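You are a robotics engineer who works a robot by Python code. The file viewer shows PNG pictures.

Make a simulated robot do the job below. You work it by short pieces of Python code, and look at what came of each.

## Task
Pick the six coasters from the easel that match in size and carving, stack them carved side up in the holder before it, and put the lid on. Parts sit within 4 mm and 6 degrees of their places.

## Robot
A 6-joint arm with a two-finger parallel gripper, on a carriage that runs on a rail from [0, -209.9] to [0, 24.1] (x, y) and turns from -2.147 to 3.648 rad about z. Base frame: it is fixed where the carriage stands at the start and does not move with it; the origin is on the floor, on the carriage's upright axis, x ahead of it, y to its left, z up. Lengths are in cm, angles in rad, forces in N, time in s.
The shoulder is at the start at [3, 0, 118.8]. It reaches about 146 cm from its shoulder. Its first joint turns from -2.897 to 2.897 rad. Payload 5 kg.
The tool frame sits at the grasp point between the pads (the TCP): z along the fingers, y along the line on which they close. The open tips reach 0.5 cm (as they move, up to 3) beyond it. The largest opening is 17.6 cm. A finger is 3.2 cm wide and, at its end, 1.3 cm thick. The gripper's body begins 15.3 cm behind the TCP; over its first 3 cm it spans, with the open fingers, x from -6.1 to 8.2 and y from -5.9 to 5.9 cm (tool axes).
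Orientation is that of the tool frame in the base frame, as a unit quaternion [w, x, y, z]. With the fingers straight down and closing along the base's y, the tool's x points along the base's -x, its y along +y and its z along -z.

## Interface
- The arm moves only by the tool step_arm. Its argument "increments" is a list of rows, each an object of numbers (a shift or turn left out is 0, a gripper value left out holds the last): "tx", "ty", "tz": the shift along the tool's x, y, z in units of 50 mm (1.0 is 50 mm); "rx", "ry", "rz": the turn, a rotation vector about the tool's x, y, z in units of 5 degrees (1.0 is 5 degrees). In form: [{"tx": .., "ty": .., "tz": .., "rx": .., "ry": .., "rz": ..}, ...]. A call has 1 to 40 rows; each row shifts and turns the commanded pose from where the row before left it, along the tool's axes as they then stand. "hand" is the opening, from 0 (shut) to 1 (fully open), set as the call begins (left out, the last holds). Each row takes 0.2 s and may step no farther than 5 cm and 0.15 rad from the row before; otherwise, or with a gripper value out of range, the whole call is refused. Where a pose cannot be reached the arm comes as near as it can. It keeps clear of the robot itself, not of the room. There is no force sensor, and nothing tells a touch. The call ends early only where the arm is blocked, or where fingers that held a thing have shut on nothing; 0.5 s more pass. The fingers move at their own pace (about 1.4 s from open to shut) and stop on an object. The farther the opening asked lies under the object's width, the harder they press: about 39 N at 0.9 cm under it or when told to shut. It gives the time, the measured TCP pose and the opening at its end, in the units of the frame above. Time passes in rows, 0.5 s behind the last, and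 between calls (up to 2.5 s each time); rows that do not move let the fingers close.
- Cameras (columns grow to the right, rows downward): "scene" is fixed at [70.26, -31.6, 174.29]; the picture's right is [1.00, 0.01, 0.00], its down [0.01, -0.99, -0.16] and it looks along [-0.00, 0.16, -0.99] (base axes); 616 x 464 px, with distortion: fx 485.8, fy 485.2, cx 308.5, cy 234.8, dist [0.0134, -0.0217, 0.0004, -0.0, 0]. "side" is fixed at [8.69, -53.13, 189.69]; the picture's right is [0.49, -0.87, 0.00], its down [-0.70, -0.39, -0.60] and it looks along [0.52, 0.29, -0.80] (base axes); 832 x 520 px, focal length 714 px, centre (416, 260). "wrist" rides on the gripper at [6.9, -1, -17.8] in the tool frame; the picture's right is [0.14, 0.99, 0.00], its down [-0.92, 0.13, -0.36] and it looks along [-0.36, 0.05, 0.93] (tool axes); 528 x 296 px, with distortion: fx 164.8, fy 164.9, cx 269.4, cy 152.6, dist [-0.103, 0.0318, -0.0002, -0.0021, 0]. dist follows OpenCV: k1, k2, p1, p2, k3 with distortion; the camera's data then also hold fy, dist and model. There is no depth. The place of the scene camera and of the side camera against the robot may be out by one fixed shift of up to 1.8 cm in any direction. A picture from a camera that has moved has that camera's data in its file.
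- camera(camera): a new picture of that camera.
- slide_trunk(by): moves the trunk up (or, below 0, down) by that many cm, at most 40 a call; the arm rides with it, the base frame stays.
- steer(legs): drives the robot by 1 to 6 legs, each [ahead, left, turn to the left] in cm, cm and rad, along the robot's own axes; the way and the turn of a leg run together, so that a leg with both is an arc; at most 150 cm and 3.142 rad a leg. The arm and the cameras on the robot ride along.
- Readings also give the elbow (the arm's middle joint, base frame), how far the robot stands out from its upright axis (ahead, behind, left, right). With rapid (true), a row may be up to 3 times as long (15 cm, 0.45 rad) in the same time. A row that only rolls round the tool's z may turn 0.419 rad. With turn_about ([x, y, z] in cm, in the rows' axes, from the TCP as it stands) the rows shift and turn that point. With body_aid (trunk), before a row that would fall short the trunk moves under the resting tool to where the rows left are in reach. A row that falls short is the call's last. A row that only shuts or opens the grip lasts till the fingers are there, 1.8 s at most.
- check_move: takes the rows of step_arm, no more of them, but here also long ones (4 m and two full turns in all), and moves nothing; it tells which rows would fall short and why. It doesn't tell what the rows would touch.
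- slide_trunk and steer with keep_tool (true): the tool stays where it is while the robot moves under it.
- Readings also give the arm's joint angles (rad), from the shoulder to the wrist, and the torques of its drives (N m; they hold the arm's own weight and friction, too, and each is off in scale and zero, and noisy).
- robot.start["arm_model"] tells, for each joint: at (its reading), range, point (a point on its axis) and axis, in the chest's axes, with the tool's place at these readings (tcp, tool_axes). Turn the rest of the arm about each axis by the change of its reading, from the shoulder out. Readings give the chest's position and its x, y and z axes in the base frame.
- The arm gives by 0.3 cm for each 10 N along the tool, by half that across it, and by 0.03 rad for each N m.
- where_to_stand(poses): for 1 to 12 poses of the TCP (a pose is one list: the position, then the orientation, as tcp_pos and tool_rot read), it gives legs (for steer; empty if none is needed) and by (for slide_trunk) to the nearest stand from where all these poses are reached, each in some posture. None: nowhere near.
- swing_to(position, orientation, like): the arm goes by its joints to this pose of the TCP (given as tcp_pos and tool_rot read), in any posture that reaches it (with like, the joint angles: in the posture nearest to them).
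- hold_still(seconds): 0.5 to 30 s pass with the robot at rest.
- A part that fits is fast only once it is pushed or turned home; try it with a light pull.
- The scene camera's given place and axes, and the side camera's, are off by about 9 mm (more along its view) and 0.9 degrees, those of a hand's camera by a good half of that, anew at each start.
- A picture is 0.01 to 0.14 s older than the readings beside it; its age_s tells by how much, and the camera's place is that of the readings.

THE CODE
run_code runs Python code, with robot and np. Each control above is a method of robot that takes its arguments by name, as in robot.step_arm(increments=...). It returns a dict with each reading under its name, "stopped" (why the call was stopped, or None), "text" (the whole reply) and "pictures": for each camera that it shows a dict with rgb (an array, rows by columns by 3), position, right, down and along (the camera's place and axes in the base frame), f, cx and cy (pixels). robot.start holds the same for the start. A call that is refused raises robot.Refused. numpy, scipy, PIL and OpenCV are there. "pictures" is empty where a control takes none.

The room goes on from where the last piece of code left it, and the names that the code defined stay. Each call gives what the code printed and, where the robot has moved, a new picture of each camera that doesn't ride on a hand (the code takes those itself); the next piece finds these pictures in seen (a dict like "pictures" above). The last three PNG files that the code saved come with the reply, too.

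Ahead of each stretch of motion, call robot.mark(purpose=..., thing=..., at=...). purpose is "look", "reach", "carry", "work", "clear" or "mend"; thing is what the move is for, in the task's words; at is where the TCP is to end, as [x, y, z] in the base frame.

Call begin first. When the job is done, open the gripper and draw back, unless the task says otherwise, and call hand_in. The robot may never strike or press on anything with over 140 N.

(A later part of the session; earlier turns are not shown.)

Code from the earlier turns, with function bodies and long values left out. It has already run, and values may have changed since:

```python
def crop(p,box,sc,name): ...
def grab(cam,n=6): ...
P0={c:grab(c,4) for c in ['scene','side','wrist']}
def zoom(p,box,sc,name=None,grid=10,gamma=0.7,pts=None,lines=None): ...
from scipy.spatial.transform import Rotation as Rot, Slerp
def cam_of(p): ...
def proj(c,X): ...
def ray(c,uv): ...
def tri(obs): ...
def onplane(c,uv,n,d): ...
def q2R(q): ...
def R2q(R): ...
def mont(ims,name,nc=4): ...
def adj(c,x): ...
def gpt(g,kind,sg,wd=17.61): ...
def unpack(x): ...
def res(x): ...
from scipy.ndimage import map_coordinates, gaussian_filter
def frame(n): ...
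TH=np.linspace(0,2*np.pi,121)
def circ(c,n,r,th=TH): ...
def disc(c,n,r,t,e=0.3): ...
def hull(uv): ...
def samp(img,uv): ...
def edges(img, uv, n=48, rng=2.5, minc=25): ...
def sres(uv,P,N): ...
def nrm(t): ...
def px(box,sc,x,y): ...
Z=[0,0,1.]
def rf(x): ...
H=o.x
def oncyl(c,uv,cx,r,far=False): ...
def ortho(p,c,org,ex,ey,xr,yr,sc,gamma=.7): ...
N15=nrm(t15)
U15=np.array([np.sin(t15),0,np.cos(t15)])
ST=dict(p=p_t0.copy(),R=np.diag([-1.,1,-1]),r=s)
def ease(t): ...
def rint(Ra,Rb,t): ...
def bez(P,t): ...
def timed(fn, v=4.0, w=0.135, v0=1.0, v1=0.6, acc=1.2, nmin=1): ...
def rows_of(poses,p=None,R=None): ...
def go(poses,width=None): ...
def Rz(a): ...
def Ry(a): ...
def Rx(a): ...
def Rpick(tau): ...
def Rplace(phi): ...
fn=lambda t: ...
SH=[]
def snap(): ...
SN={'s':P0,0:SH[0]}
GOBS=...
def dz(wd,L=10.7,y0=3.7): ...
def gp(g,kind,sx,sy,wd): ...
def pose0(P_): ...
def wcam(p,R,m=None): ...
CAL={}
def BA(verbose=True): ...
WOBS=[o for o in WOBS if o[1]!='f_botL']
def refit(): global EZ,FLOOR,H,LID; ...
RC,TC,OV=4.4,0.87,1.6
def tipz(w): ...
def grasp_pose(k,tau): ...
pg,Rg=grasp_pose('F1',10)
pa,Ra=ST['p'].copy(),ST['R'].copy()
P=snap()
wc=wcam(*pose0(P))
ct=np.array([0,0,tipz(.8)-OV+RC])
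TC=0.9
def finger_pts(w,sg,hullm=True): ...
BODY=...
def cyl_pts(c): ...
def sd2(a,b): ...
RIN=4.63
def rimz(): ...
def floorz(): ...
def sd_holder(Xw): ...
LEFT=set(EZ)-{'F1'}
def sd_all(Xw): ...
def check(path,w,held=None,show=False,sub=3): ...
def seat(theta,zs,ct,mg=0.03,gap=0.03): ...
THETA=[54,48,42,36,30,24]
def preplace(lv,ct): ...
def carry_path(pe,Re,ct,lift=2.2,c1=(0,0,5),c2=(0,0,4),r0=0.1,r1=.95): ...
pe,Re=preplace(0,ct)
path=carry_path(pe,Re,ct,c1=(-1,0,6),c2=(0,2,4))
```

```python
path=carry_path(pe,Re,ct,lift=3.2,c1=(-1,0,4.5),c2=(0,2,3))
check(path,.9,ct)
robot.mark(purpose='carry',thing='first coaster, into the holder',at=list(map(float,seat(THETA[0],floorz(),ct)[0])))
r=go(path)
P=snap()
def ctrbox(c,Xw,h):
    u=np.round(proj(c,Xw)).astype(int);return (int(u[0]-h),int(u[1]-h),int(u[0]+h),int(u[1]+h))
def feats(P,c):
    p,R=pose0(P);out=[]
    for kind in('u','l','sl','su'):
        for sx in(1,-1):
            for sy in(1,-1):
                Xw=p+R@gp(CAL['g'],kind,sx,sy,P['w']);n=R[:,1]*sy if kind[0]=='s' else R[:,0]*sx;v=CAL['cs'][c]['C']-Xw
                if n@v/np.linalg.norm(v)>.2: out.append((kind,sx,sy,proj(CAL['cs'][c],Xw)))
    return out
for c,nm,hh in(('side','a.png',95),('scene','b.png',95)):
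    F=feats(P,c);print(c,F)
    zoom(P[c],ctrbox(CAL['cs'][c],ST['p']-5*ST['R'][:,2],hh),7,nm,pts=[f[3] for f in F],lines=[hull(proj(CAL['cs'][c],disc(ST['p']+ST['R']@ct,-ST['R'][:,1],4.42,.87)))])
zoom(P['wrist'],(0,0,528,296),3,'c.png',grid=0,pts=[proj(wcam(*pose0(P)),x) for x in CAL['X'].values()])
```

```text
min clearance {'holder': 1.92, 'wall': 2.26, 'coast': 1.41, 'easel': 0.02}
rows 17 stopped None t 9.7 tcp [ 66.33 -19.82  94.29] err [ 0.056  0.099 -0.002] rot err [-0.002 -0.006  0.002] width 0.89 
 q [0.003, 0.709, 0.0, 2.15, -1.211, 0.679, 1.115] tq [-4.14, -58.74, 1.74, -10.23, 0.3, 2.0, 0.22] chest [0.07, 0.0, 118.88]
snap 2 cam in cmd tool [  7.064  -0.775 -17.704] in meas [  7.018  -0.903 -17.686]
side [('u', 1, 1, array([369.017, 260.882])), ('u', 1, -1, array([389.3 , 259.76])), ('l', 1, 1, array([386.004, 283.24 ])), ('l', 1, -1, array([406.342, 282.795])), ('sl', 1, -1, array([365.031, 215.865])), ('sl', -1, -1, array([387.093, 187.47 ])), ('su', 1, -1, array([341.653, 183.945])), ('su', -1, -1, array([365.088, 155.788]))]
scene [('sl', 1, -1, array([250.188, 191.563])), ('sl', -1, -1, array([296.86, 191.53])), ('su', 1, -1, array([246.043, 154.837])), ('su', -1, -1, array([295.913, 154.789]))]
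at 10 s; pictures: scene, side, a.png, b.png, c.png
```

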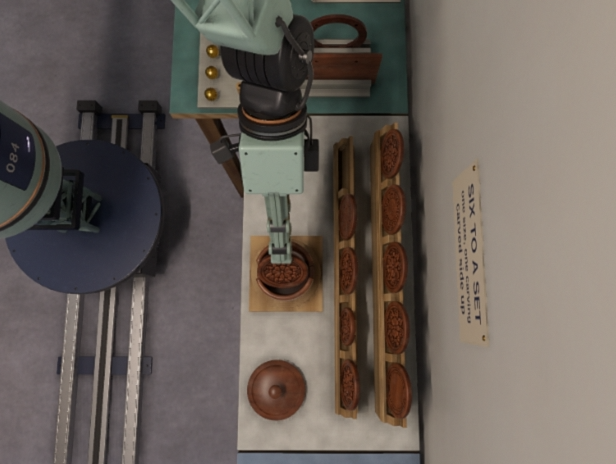

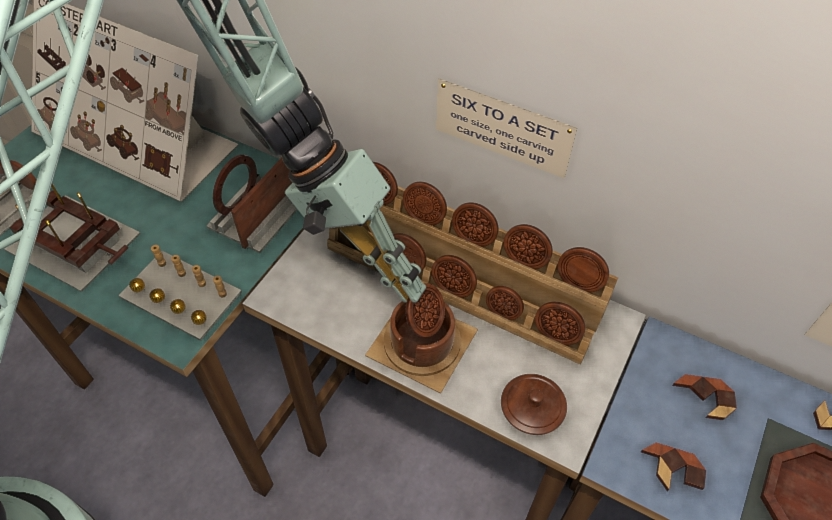

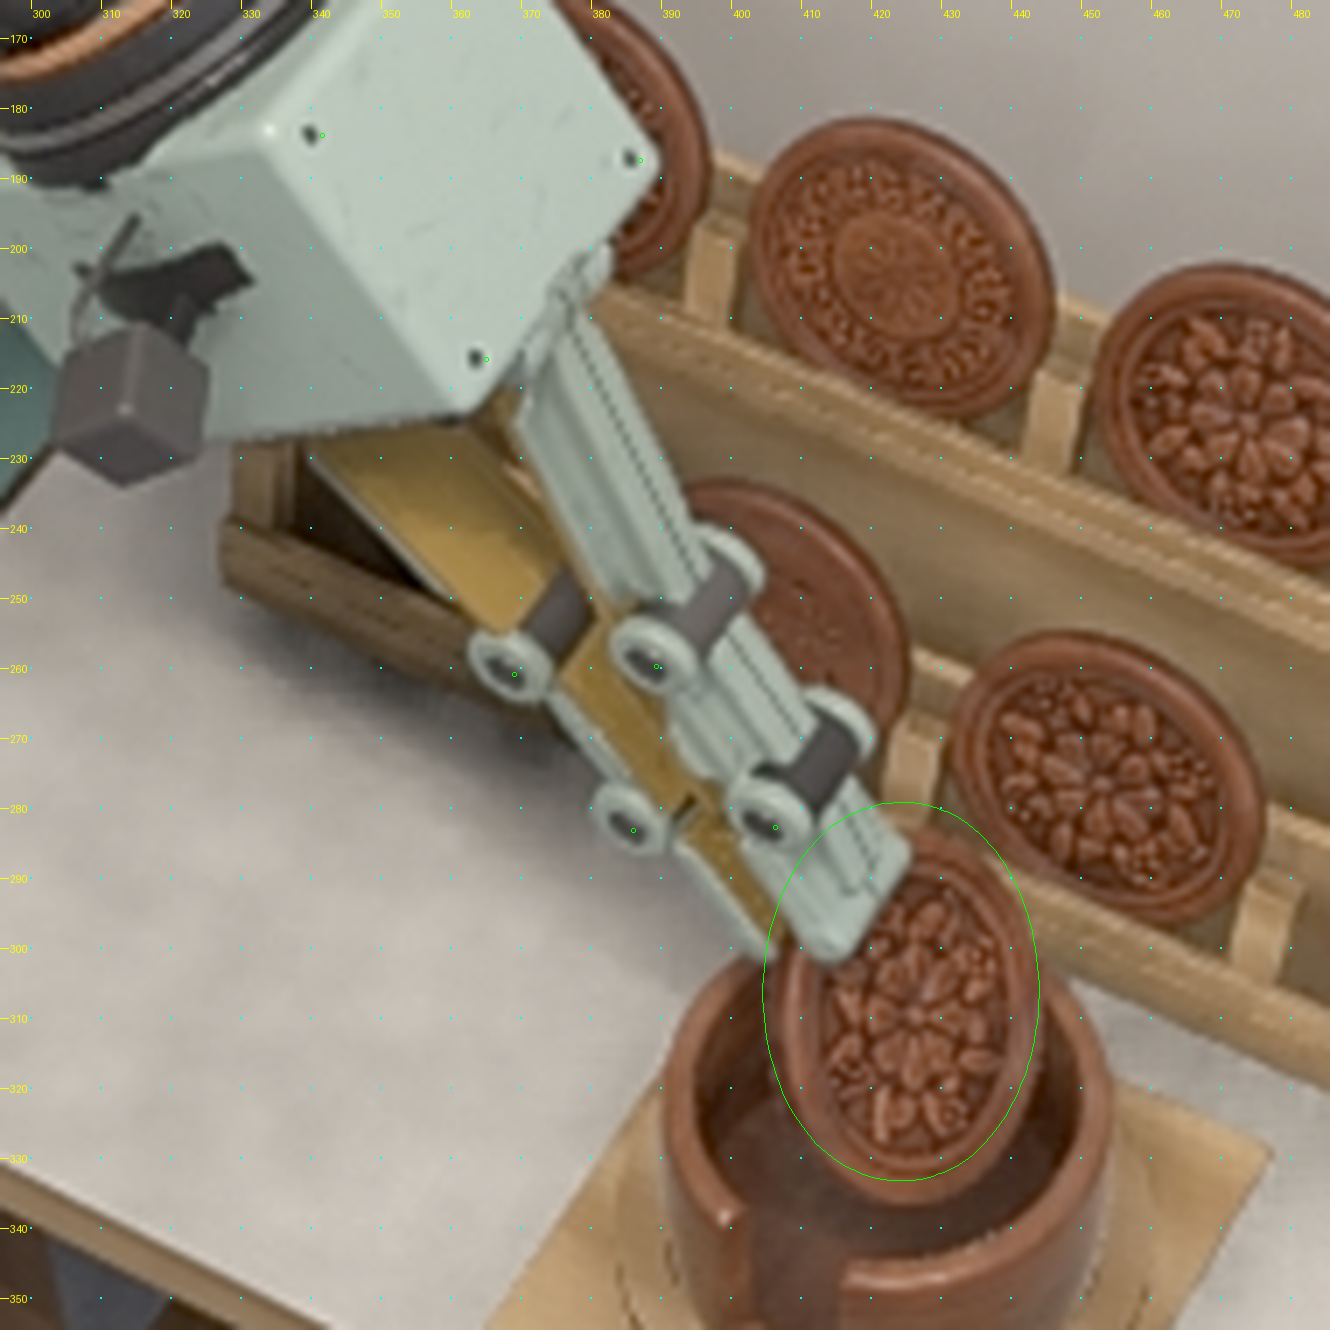

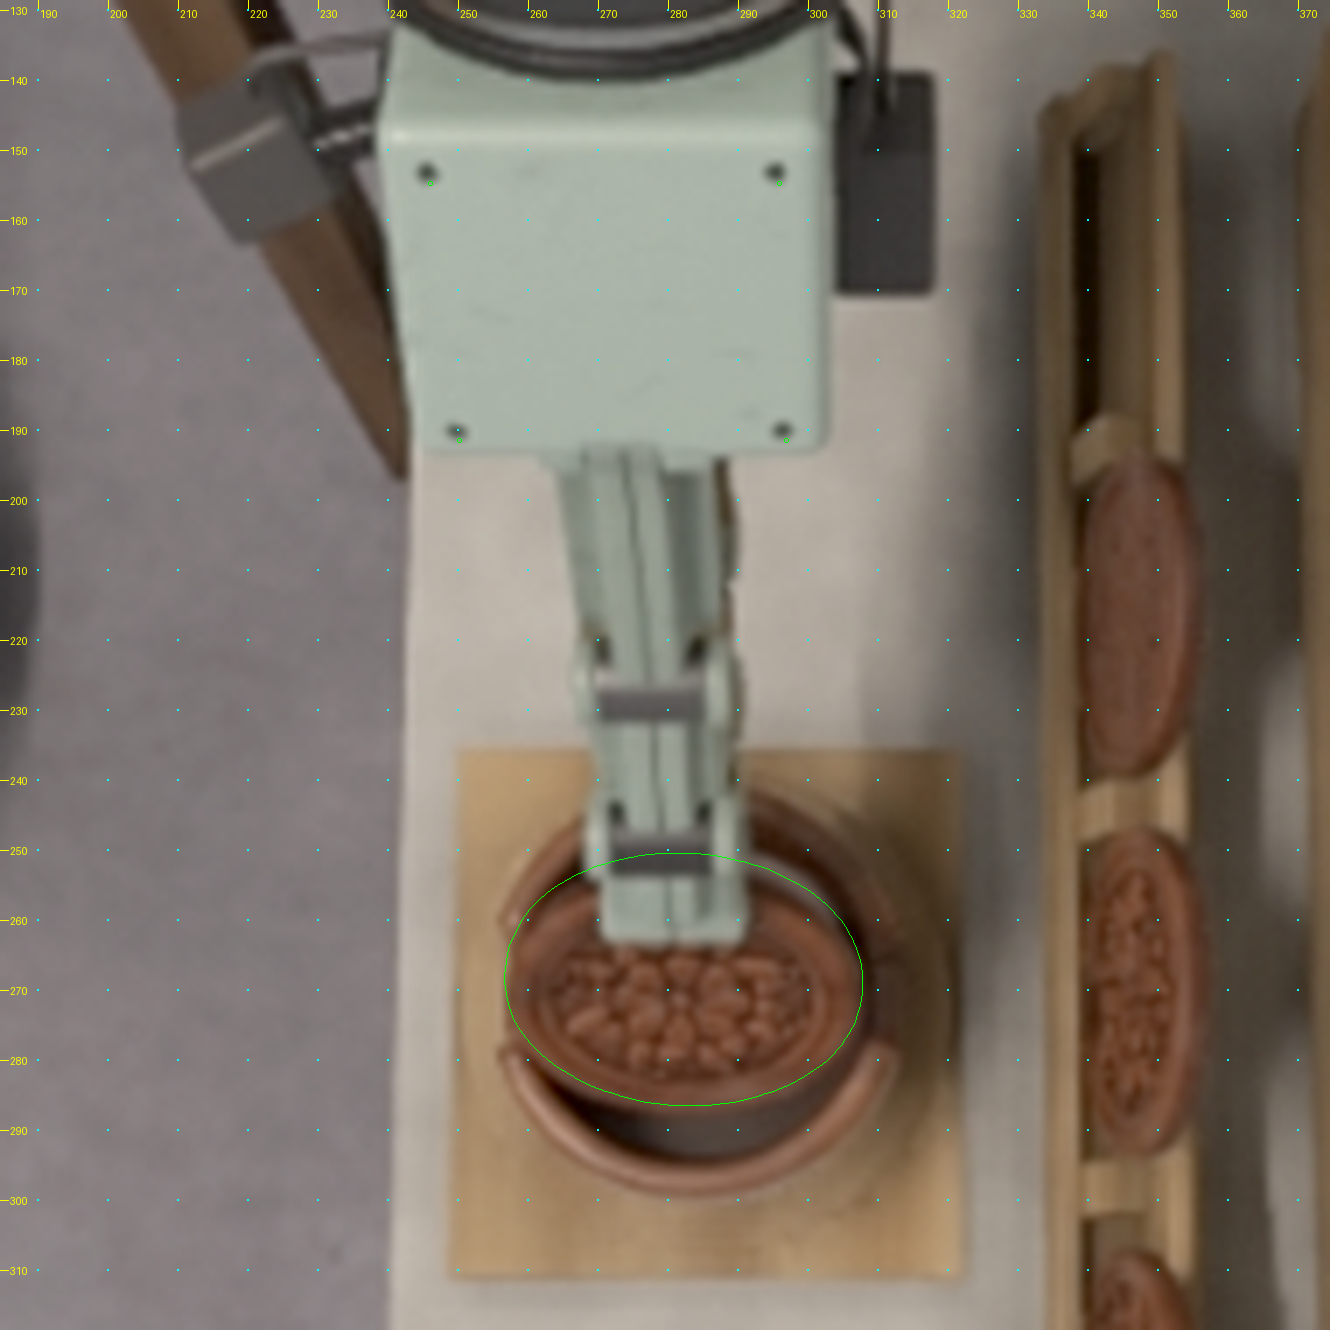

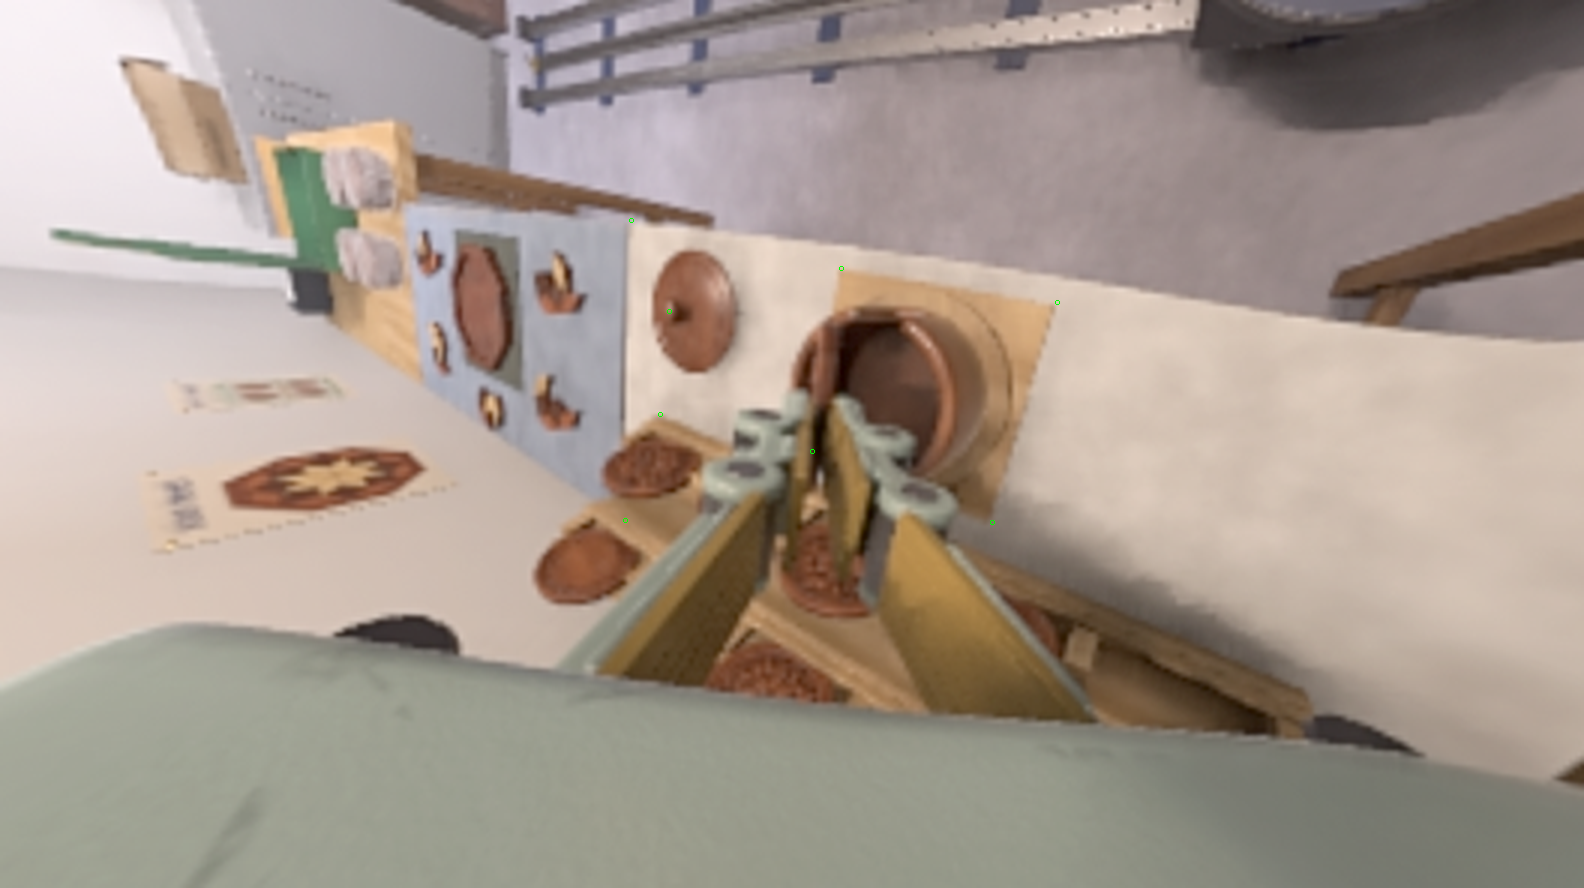

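```python
def darkspot(img,uv,rad=3.5):
    g=gaussian_filter(img.astype(float).mean(2),.7);u0,v0=np.round(uv).astype(int);k=int(rad)
    if u0<8 or v0<8 or u0>g.shape[1]-8 or v0>g.shape[0]-8: return None
    dog=g-gaussian_filter(g,1.6);sub=dog[v0-k:v0+k+1,u0-k:u0+k+1];j,i=np.unravel_index(sub.argmin(),sub.shape);u,v=u0-k+i,v0-k+j
    if dog[v,u]>-6: return None
    f=lambda a,b,c:.5*(a-c)/(a-2*b+c)
    return np.array([u+f(*g[v,u-1:u+2]),v+f(*g[v-1:v+2,u])])
def add_screws(i):
    P=SH[i];SN[i]=P
    for c in('scene','side'):
        for kind,sx,sy,uv in feats(P,c):
            if kind[0]=='s':
                q=darkspot(P[c]['rgb'],uv,2.5)
                if q is not None and np.linalg.norm(q-uv)<2.6: GOBS.append((i,c,kind,sx,sy,q));print(i,c,kind,sx,sy,q,q-uv)
add_screws(1);add_screws(2)
GOBS+=[(2,'side','u',1,1,(367.6,260.3)),(2,'side','u',1,-1,(388.2,259.5)),(2,'side','l',1,1,(384.7,282.4)),(2,'side','l',1,-1,(404.8,282.2))]
zoom(P['wrist'],(195,60,365,190),8,'a.png')
zoom(P['side'],(385,265,460,350),14,'b.png',gamma=.6)
zoom(P['scene'],(248,235,320,305),16,'c.png',gamma=.6)
```

```text
1 scene sl 1 -1 [339.656  97.308] [-2.143  0.748]
1 scene su -1 -1 [352.84  120.605] [-0.105 -0.234]
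1 side sl 1 -1 [324.524 146.317] [0.057 0.108]
1 side sl -1 -1 [357.293 159.589] [0.065 0.06 ]
1 side su 1 -1 [324.505 115.194] [-0.042  0.107]
1 side su -1 -1 [358.304 128.414] [-0.229  0.007]
2 scene sl 1 -1 [249.731 190.196] [-0.457 -1.366]
2 scene sl -1 -1 [296.297 190.037] [-0.563 -1.493]
2 scene su 1 -1 [245.521 153.192] [-0.522 -1.645]
2 scene su -1 -1 [295.265 153.133] [-0.648 -1.656]
2 side sl 1 -1 [363.405 215.744] [-1.627 -0.12 ]
2 side sl -1 -1 [385.528 187.121] [-1.565 -0.348]
2 side su 1 -1 [339.906 183.824] [-1.747 -0.121]
2 side su -1 -1 [363.397 155.39 ] [-1.691 -0.398]
at 10 s; pictures: a.png, b.png, c.png
```

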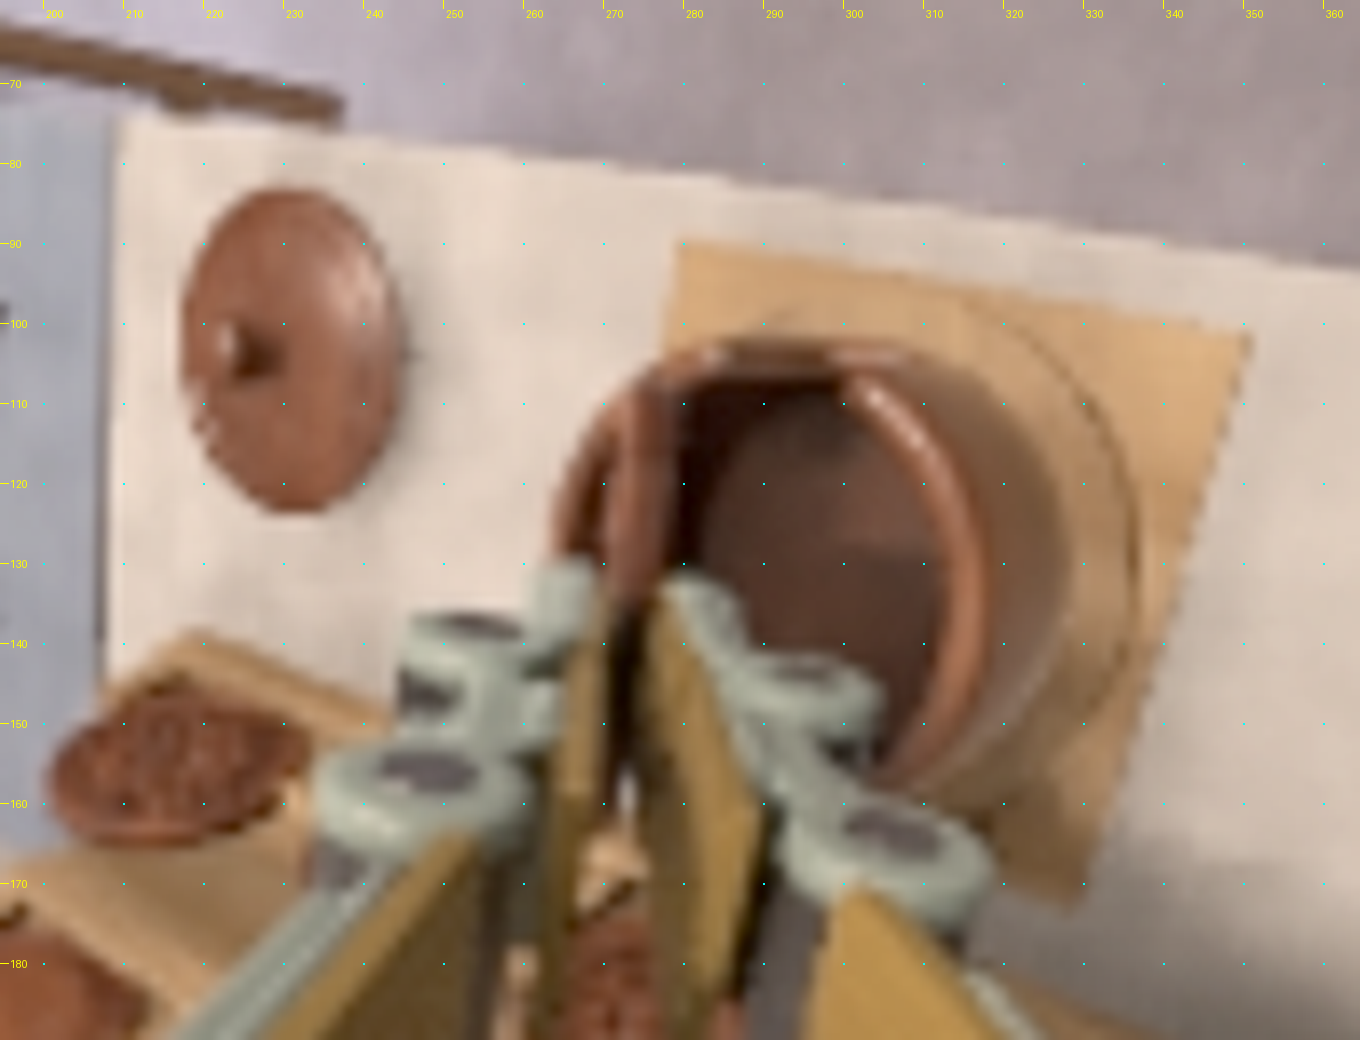

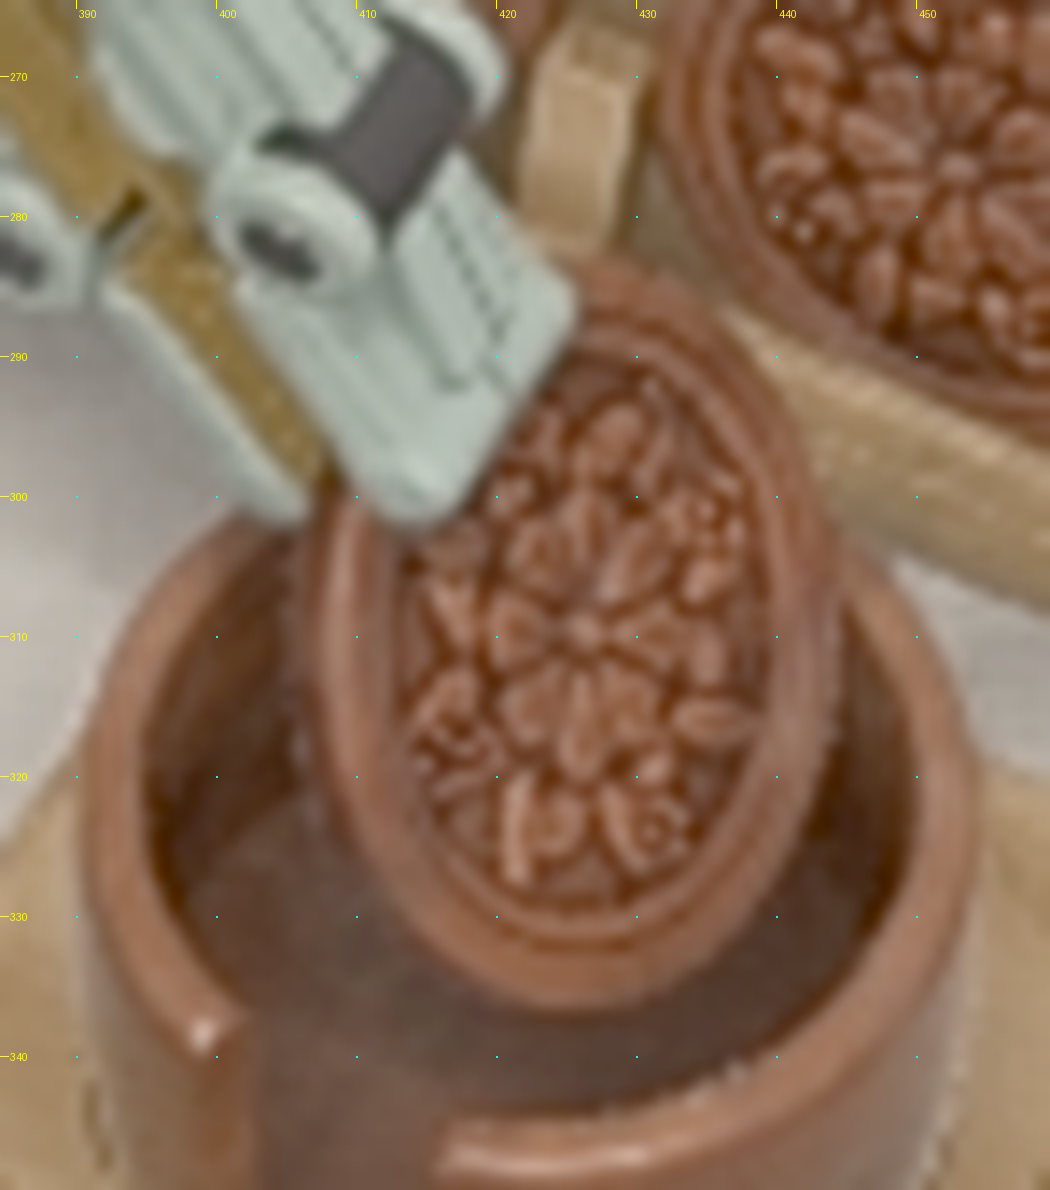

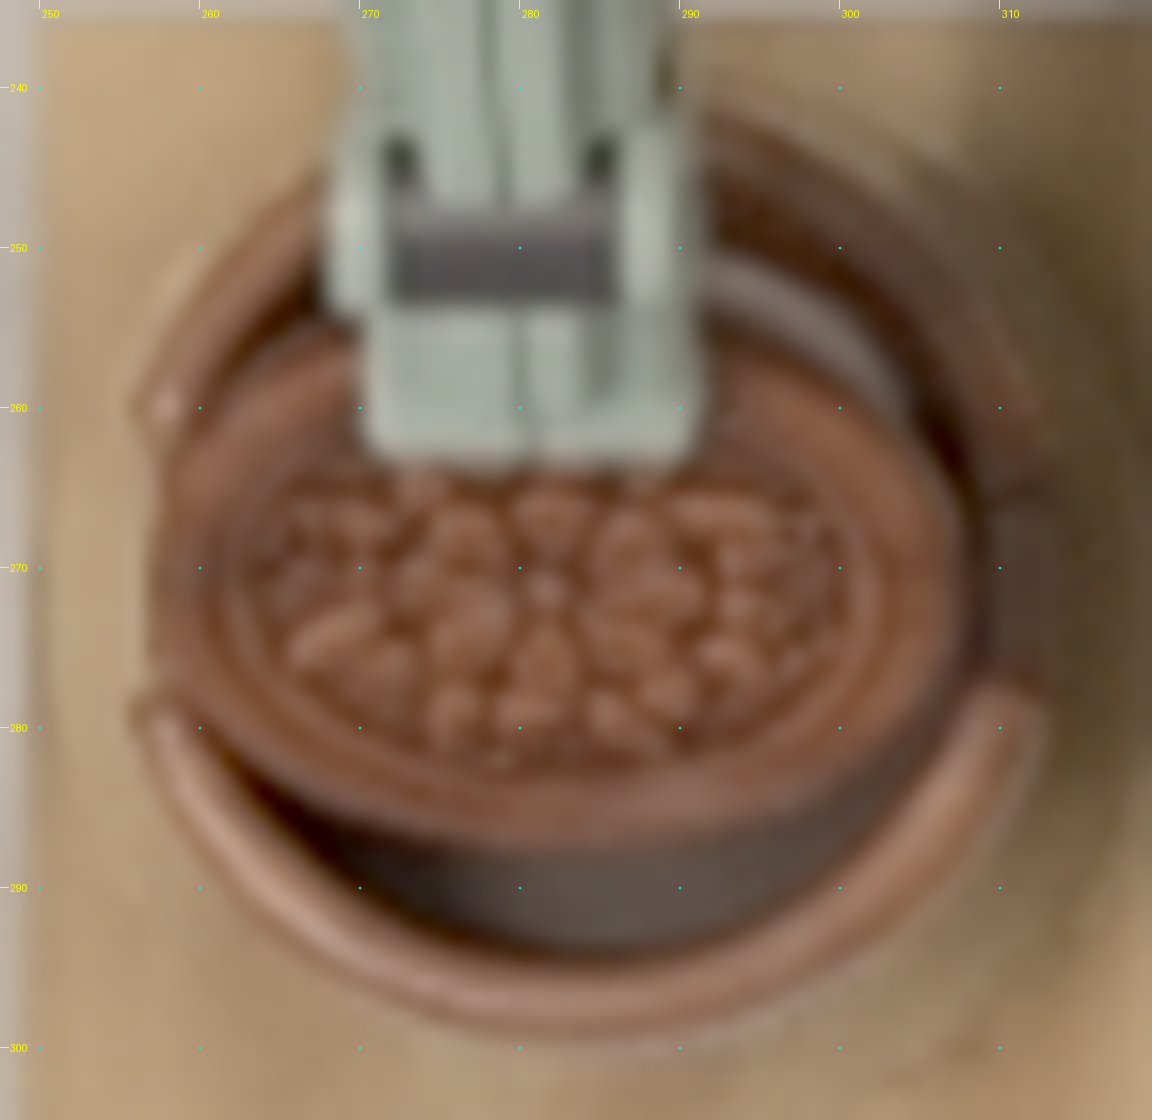

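```python
GOBS=[o for o in GOBS if not(o[0]==1 and o[1]=='scene' and o[2]=='sl')]
WOBS+=[(2,'tFR',(209.3,73.8)),(2,'boardFR',(279.2,89.2)),(2,'boardFL',(351,101.2)),(2,'boardBL',(329,173.5))]
GOBS+=[(2,'wrist','u',1,-1,(248,156)),(2,'wrist','u',1,1,(306,163.8)),(2,'wrist','l',1,-1,(254.7,137.7)),(2,'wrist','l',1,1,(294.7,143.5))]
BA();refit()
# template of the carving from the best-seen coaster
cS=CAL['cs']['side'];best=min(np.arange(-.2,.5,.01),key=lambda n:np.linalg.norm(proj(cS,EZ['B4']+n*N15)-[526.6,247.1]));print('boss n',best,proj(cS,EZ['B4']+best*N15))
NB=best
gx,gy=np.meshgrid(np.arange(-4,4.01,.1),np.arange(-4,4.01,.1));rr=np.hypot(gx,gy);mk=rr<3.9
TP=np.stack([gx[mk],gy[mk],np.interp(rr[mk],[0,3.2,3.6,3.9],[NB,NB,.36,.43])],1)
def hp(img,sg):
    g=np.log(img[...,0].astype(float)+10);return gaussian_filter(g,sg)-gaussian_filter(g,3.)
RB=np.stack([[0,-1.,0],U15,N15],1)
def sam1(im,uv): return map_coordinates(im,[uv[:,1],uv[:,0]],order=1,mode='nearest')
TV=sam1(hp(P0['side']['rgb'],.5),proj(cS,EZ['B4']+TP@RB.T))
from scipy.optimize import minimize
def fit_face(P,c0,n0,cams=('side','scene'),occ=None,rng=.9):
    ims={c:hp(P[c]['rgb'],.5) for c in cams};u,v,n=frame(n0);R0=np.stack([u,v,n],1)
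    ok={c:gaussian_filter(((P[c]['rgb'][...,0].astype(float))>1.2*P[c]['rgb'][...,1]).astype(float),1.5) for c in cams}
    def pose(x): return c0+x[:3],R0@Rot.from_rotvec([x[3]/4,x[4]/4,0]).as_matrix()@Rot.from_rotvec([0,0,x[5]/3]).as_matrix()
    def sc(x,each=False,st=1):
        p,R=pose(x);Xw=p+TP[::st]@R.T;o=[]
        for c in cams:
            uv=proj(CAL['cs'][c],Xw);a=sam1(ims[c],uv);wt=np.clip(sam1(ok[c],uv)*10-9,0,1)+1e-6
            if occ is not None: wt=wt*occ(c,Xw)+1e-9
            b=TV[::st];a=a-np.average(a,weights=wt);b=b-np.average(b,weights=wt);o.append((wt*a*b).sum()/np.sqrt((wt*a*a).sum()*(wt*b*b).sum()))
        return o if each else -sum(o)
    G=[np.r_[a*u+b*v,0,0,3*np.radians(t)] for a in np.arange(-rng,rng+.01,.15) for b in(-.15,0,.15) for t in range(0,360,5)]
    G.sort(key=lambda x:sc(x,st=5))
    o=min((minimize(sc,x,method='Nelder-Mead',options=dict(initial_simplex=np.vstack([x,x+.12*np.eye(6)]),xatol=2e-3,fatol=1e-4)) for x in G[:6]),key=lambda o:o.fun)
    p,R=pose(o.x);return p,R[:,2],sc(o.x,True)
pT,RT=CAL['ps'][2]
print('boss',tri([(CAL['cs']['side'],(426.2,309.5)),(CAL['cs']['scene'],(281.6,271.3))]))
c_,n_,q_=fit_face(P,pT+RT@(ct+[0,0,.5]),-RT[:,1]);print(c_,n_,q_,'in tool',(c_-pT)@RT,n_@RT,'theta',np.degrees(np.arccos(n_[2])))
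wc=wcam(pT,RT)
mont([zoom(P[c],b,k,None,grid=0,lines=[hull(proj(cm,disc(c_,n_,4.42,.88))),proj(cm,circ(H[:3],Z,H[4]))]) for c,cm,b,k in(('side',CAL['cs']['side'],(385,275,460,355),7),('scene',CAL['cs']['scene'],(248,235,320,305),7),('wrist',wc,(255,95,330,175),7))],'a.png')
```

```text
big ('s', 'scene', 'u', 1, -1) [-0.094 -1.992]
[[ 0.759  0.381 -0.479  0.002  0.003 -0.007]
 [ 0.181  0.795 -1.625 -0.005 -0.008 -0.007]
 [-0.105 -0.431 -0.706 -0.001  0.001 -0.006]] [  1.73    1.858  -8.988  -3.967   1.568   0.479   0.96    3.1     5.877 -16.488 -22.399] cost 40.00870959817815 308
boardFL [ 59.114 -15.446  77.993] [0.075 0.082 0.143]
boardFR [ 59.194 -30.417  77.998] [0.083 0.106 0.143]
boardBR [ 73.519 -30.418  77.994] [0.085 0.099 0.143]
boardBL [ 73.541 -15.401  77.995] [0.078 0.084 0.144]
knob [ 64.725 -44.936  81.339] [0.104 0.135 0.202]
tFL [57.533 10.074 77.696] [0.092 0.1   0.156]
tFR [ 57.463 -55.968  77.692] [0.113 0.163 0.157]
tBR [ 91.497 -55.957  77.692] [0.139 0.158 0.159]
tBL [91.384 10.175 77.689] [0.125 0.103 0.159]
pin1 [ 92.705 -11.929 111.932] [0.079 0.064 0.112]
pin2 [ 92.694 -33.906 111.937] [0.1   0.095 0.116]
s pose-cmd [-0.014 -0.046  0.019] [-0. -0.  0.]
0 pose-cmd [-0.031 -0.024 -0.005] [-0.001  0.001  0.003]
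1 pose-cmd [0.003 0.023 0.015] [-0.001 -0.001  0.002]
2 pose-cmd [-0.049  0.207 -0.006] [-0.001 -0.004  0.   ]
holder [ 66.312 -22.968  84.956   5.435   4.657] floor [79.299  4.387] lid [ 64.708 -44.981  78.563   5.511] 
easel [ 85.61   90.194  78.092  83.624 -22.921  10.202   0.258   4.418   0.866  -0.003] 0.13899303064545165
boss n 0.19000000000000034 [526.823 247.248]
boss (array([ 66.17 , -23.64 ,  89.223]), [array([-0.1, -0. ]), array([0. , 0.1])])
[ 66.171 -23.512  89.006] [-0.002 -0.835  0.55 ] [np.float64(0.6978928271835249), np.float64(0.5907290382953232)] in tool [0.074 0.033 6.505] [ 0.    -0.999  0.046] theta 56.618469466827534
at 10 s; pictures: a.png
```

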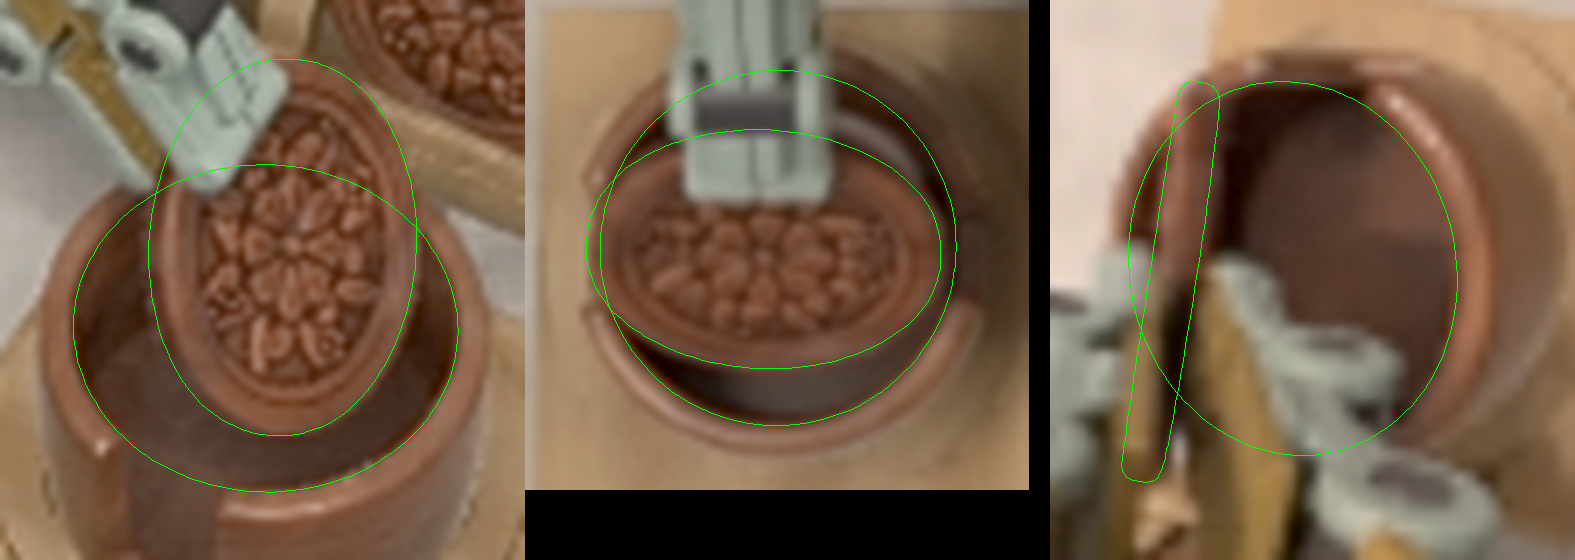

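```python
P2={c:grab(c,2) for c in('side','scene')}
c2,n2,q2=fit_face(P2,c_,n_,rng=.3);print('now',(c2-pT)@RT,q2)
c2,n2,q2=fit_face(seen,c_,n_,rng=.3);print('seen',(c2-pT)@RT,q2)
print(r['pictures'].keys())
p1,R1=CAL['ps'][1]
print([ (z_,proj(CAL['cs']['side'],p1+R1@[0,-NB,z_])) for z_ in (5.68,6.5)])
mont([zoom(P0['side'],(330,205,385,260),10),zoom(SH[1]['side'],(330,205,385,260),10)],'a.png')
mont([zoom(SH[1]['wrist'],(240,100,310,180),9,gamma=.5),zoom(SH[2]['wrist'],(240,100,310,180),9,gamma=.5)],'b.png')
mont([zoom(P0['scene'],(325,125,415,430),4),zoom(P2['scene'],(325,125,415,430),4)],'c.png')
```

```text
now [0.073 0.035 6.506] [np.float64(0.6974288413722656), np.float64(0.588307280360204)]
seen [0.072 0.036 6.507] [np.float64(0.6995164002706573), np.float64(0.5897609842077559)]
dict_keys([])
[(5.68, array([355.059, 234.708])), (6.5, array([354.924, 237.918]))]
at 10 s; pictures: a.png, b.png, c.png
```

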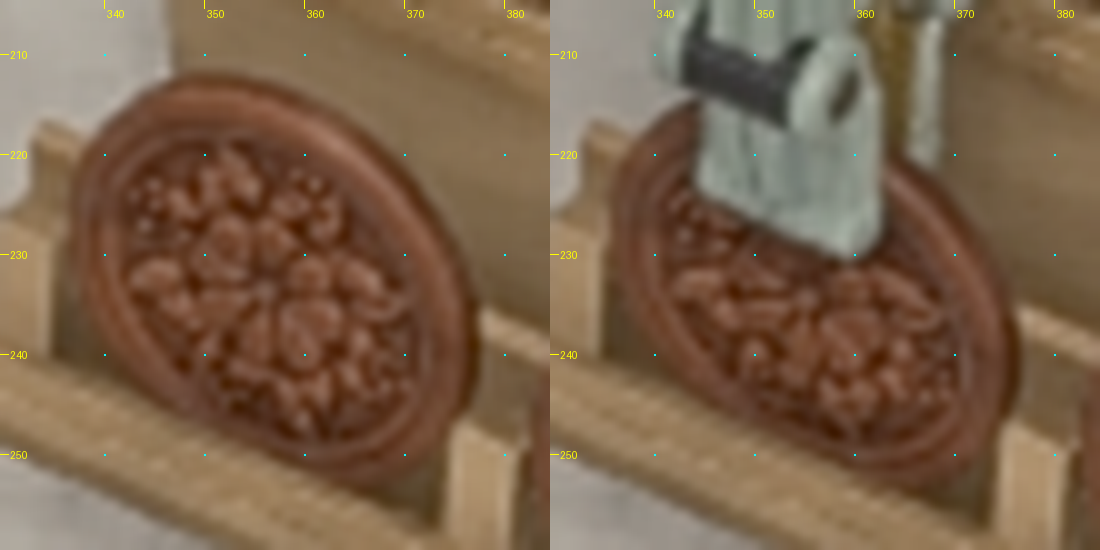

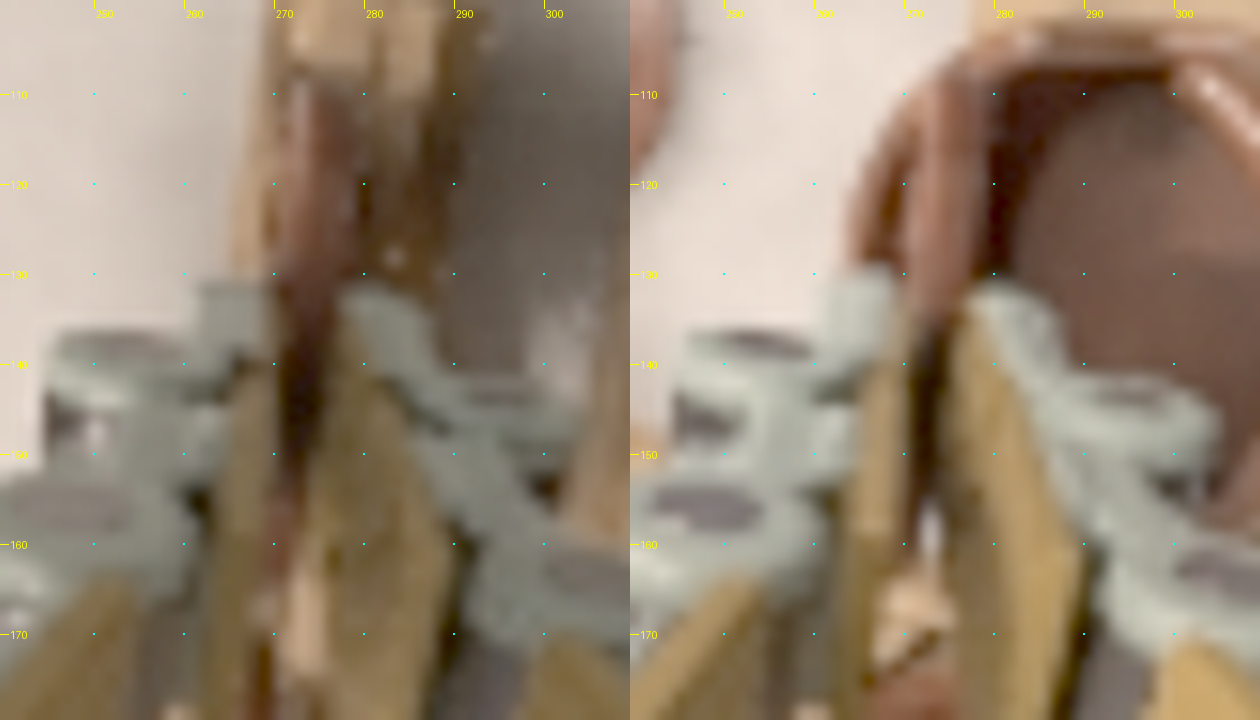

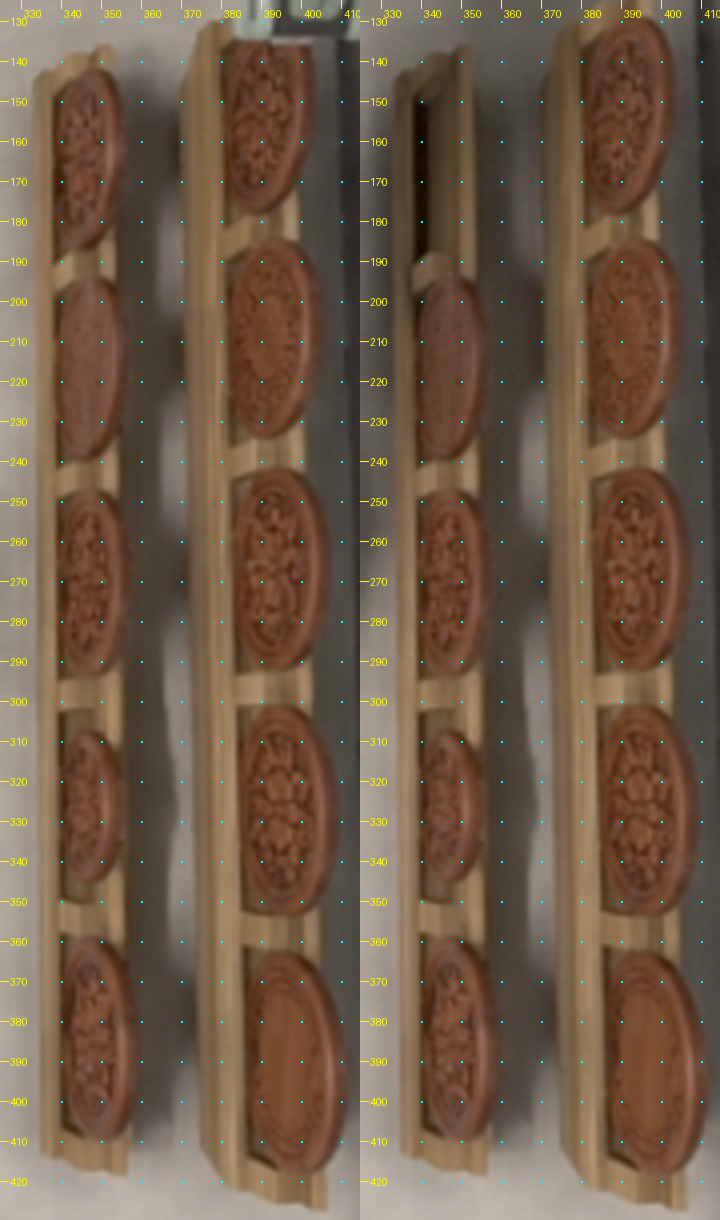

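```python
def tipz(w): return 0.49+0.965*dz(w)
off=pT+RT@[0,0,4.]-(ST['p']+ST['R']@[0,0,4.]);print('true minus commanded at the tips',off)
cth=(c_-pT)@RT;cth[1]=0
def best_theta(lv,cth,wo):
    zs=floorz()+TC*lv
    for theta in np.arange(THETA[lv]-8,THETA[lv]+6,.5):
        p,R,u0=seat(theta,zs,cth)
        if sd_holder(p+finger_pts(wo,1)@R.T).min()>0.03: break
    print('theta',theta,'u0',u0);return theta
th0=best_theta(0,cth,1.6)
def release_pose(zs,theta,phi,o,wo,back=0.0):
    # coaster leaning at theta against the far wall, its high edge on the lower pad, o from the tip
    p,R,u0=seat(theta,zs,np.zeros(3),gap=0)
    E=p+R@[0,TC/2,-RC]+[0,back,0];Rf=Rplace(phi)
    return E-Rf@[0,wo/2,tipz(wo)-o],Rf,u0
for lv in range(6):
    zs=floorz()+TC*lv
    for phi in (45,50,55,60,65,70):
        for theta in np.arange(THETA[lv]-18,THETA[lv]+3,1.):
            p,R,u0=release_pose(zs,theta,phi,.5,1.8)
            if sd_holder(p+finger_pts(1.8,1)@R.T).min()>0.12: break
        print(lv,phi,theta,round(u0,2),end=' | ')
    print()
```

```text
true minus commanded at the tips [-0.037  0.205 -0.004]
theta 51.5 u0 3.0768907306219395
0 45 50.0 3.16 | 0 50 49.0 3.22 | 0 55 49.0 3.22 | 0 60 48.0 3.27 | 0 65 47.0 3.32 | 0 70 46.0 3.37 | 
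1 45 44.0 3.46 | 1 50 43.0 3.51 | 1 55 43.0 3.51 | 1 60 42.0 3.56 | 1 65 42.0 3.56 | 1 70 42.0 3.56 | 
2 45 37.0 3.77 | 2 50 37.0 3.77 | 2 55 37.0 3.77 | 2 60 37.0 3.77 | 2 65 37.0 3.77 | 2 70 36.0 3.82 | 
3 45 31.0 3.99 | 3 50 31.0 3.99 | 3 55 31.0 3.99 | 3 60 31.0 3.99 | 3 65 30.0 4.03 | 3 70 29.0 4.06 | 
4 45 25.0 4.17 | 4 50 25.0 4.17 | 4 55 25.0 4.17 | 4 60 24.0 4.2 | 4 65 23.0 4.21 | 4 70 23.0 4.21 | 
5 45 19.0 4.3 | 5 50 19.0 4.3 | 5 55 18.0 4.32 | 5 60 18.0 4.32 | 5 65 17.0 4.34 | 5 70 17.0 4.34 |
at 10 s; pictures: none, as the robot has not moved
```

```python
def lower(lv,theta,cth,off,gap=.08,mg=.05):
    p,R,u0=seat(theta,floorz()+TC*lv,cth,mg=mg,gap=gap);p=p-off;pa,Ra=ST['p'].copy(),ST['R'].copy();ca=pa+Ra@cth;ce=p+R@cth;hh=ca[2]-ce[2]
    def fn(t):
        Q=rint(Ra,R,ease(t*1.6));return bez([ca,ce+[0,.4,hh*.75],ce+[0,.45,hh*.2],ce],t)-Q@cth,Q
    return timed(fn,v=2.,v1=.25,acc=.9)
path=lower(0,52,cth,off)
check([(p+off,R) for p,R in path],.9,cth,True)
r=go(path)
P=snap()
def held_report(P,cth,off,name='a.png',rng=.45):
    c0=P['p']+off+P['R']@cth
    def occ(c,Xw):
        C=CAL['cs'][c]['C'];t=(rimz()-Xw[:,2])/(C[2]-Xw[:,2]);q=Xw+t[:,None]*(C-Xw)
        return ((t<0)|(np.linalg.norm(q[:,:2]-H[:2],axis=1)<4.3)).astype(float)
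    c_,n_,q_=fit_face(P,c0,-P['R'][:,1],occ=occ,rng=rng);print('coaster',c_,'vs plan',c_-c0,'n',n_,'theta',np.degrees(np.arccos(n_[2])),q_)
    wc=wcam(*pose0(P))
    mont([zoom(P[c],ctrbox(cm,c0,42),6,None,grid=0,lines=[hull(proj(cm,disc(c_,n_,4.42,.88)))] if k else None) for k in (0,1) for c,cm in(('side',CAL['cs']['side']),('scene',CAL['cs']['scene']),('wrist',wc))],name,3)
    return c_,n_
c_,n_=held_report(P,cth,off)
```

```text
[ 66.311 -19.503  93.14 ] {'holder': 0.72, 'wall': 20.19, 'coast': 7.69, 'easel': 7.36}
[ 66.359 -19.321  91.546] {'holder': 0.25, 'wall': 20.14, 'coast': 7.25, 'easel': 6.4}
[ 66.378 -19.295  90.206] {'holder': 0.14, 'wall': 20.12, 'coast': 6.9, 'easel': 5.71}
[ 66.384 -19.378  89.192] {'holder': 0.12, 'wall': 20.12, 'coast': 6.63, 'easel': 5.28}
[ 66.386 -19.497  88.507] {'holder': 0.09, 'wall': 20.11, 'coast': 6.45, 'easel': 5.06}
[ 66.386 -19.603  88.149] {'holder': 0.05, 'wall': 20.11, 'coast': 6.36, 'easel': 4.96}
min clearance {'holder': 0.05, 'wall': 20.11, 'coast': 6.36, 'easel': 4.96}
rows 6 stopped None t 11.3 tcp [ 66.51 -19.67  88.01] err [ 0.087  0.138 -0.144] rot err [ 0.001  0.001 -0.003] width 0.89 
 q [-0.01, 0.82, 0.0, 2.138, -1.326, 0.686, 1.276] tq [-3.7, -62.83, 1.06, -7.6, 0.24, 2.18, 0.0] chest [0.09, 0.0, 118.88]
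snap 3 cam in cmd tool [  6.843  -0.782 -17.696] in meas [  6.974  -0.964 -17.708]
coaster [ 66.387 -23.676  82.918] vs plan [ 0.074 -0.068 -0.105] n [-0.001 -0.809  0.588] theta 53.96680571928585 [np.float64(0.7382626439020337), np.float64(0.6003793448088404)]
at 11 s; pictures: scene, side, a.png
```

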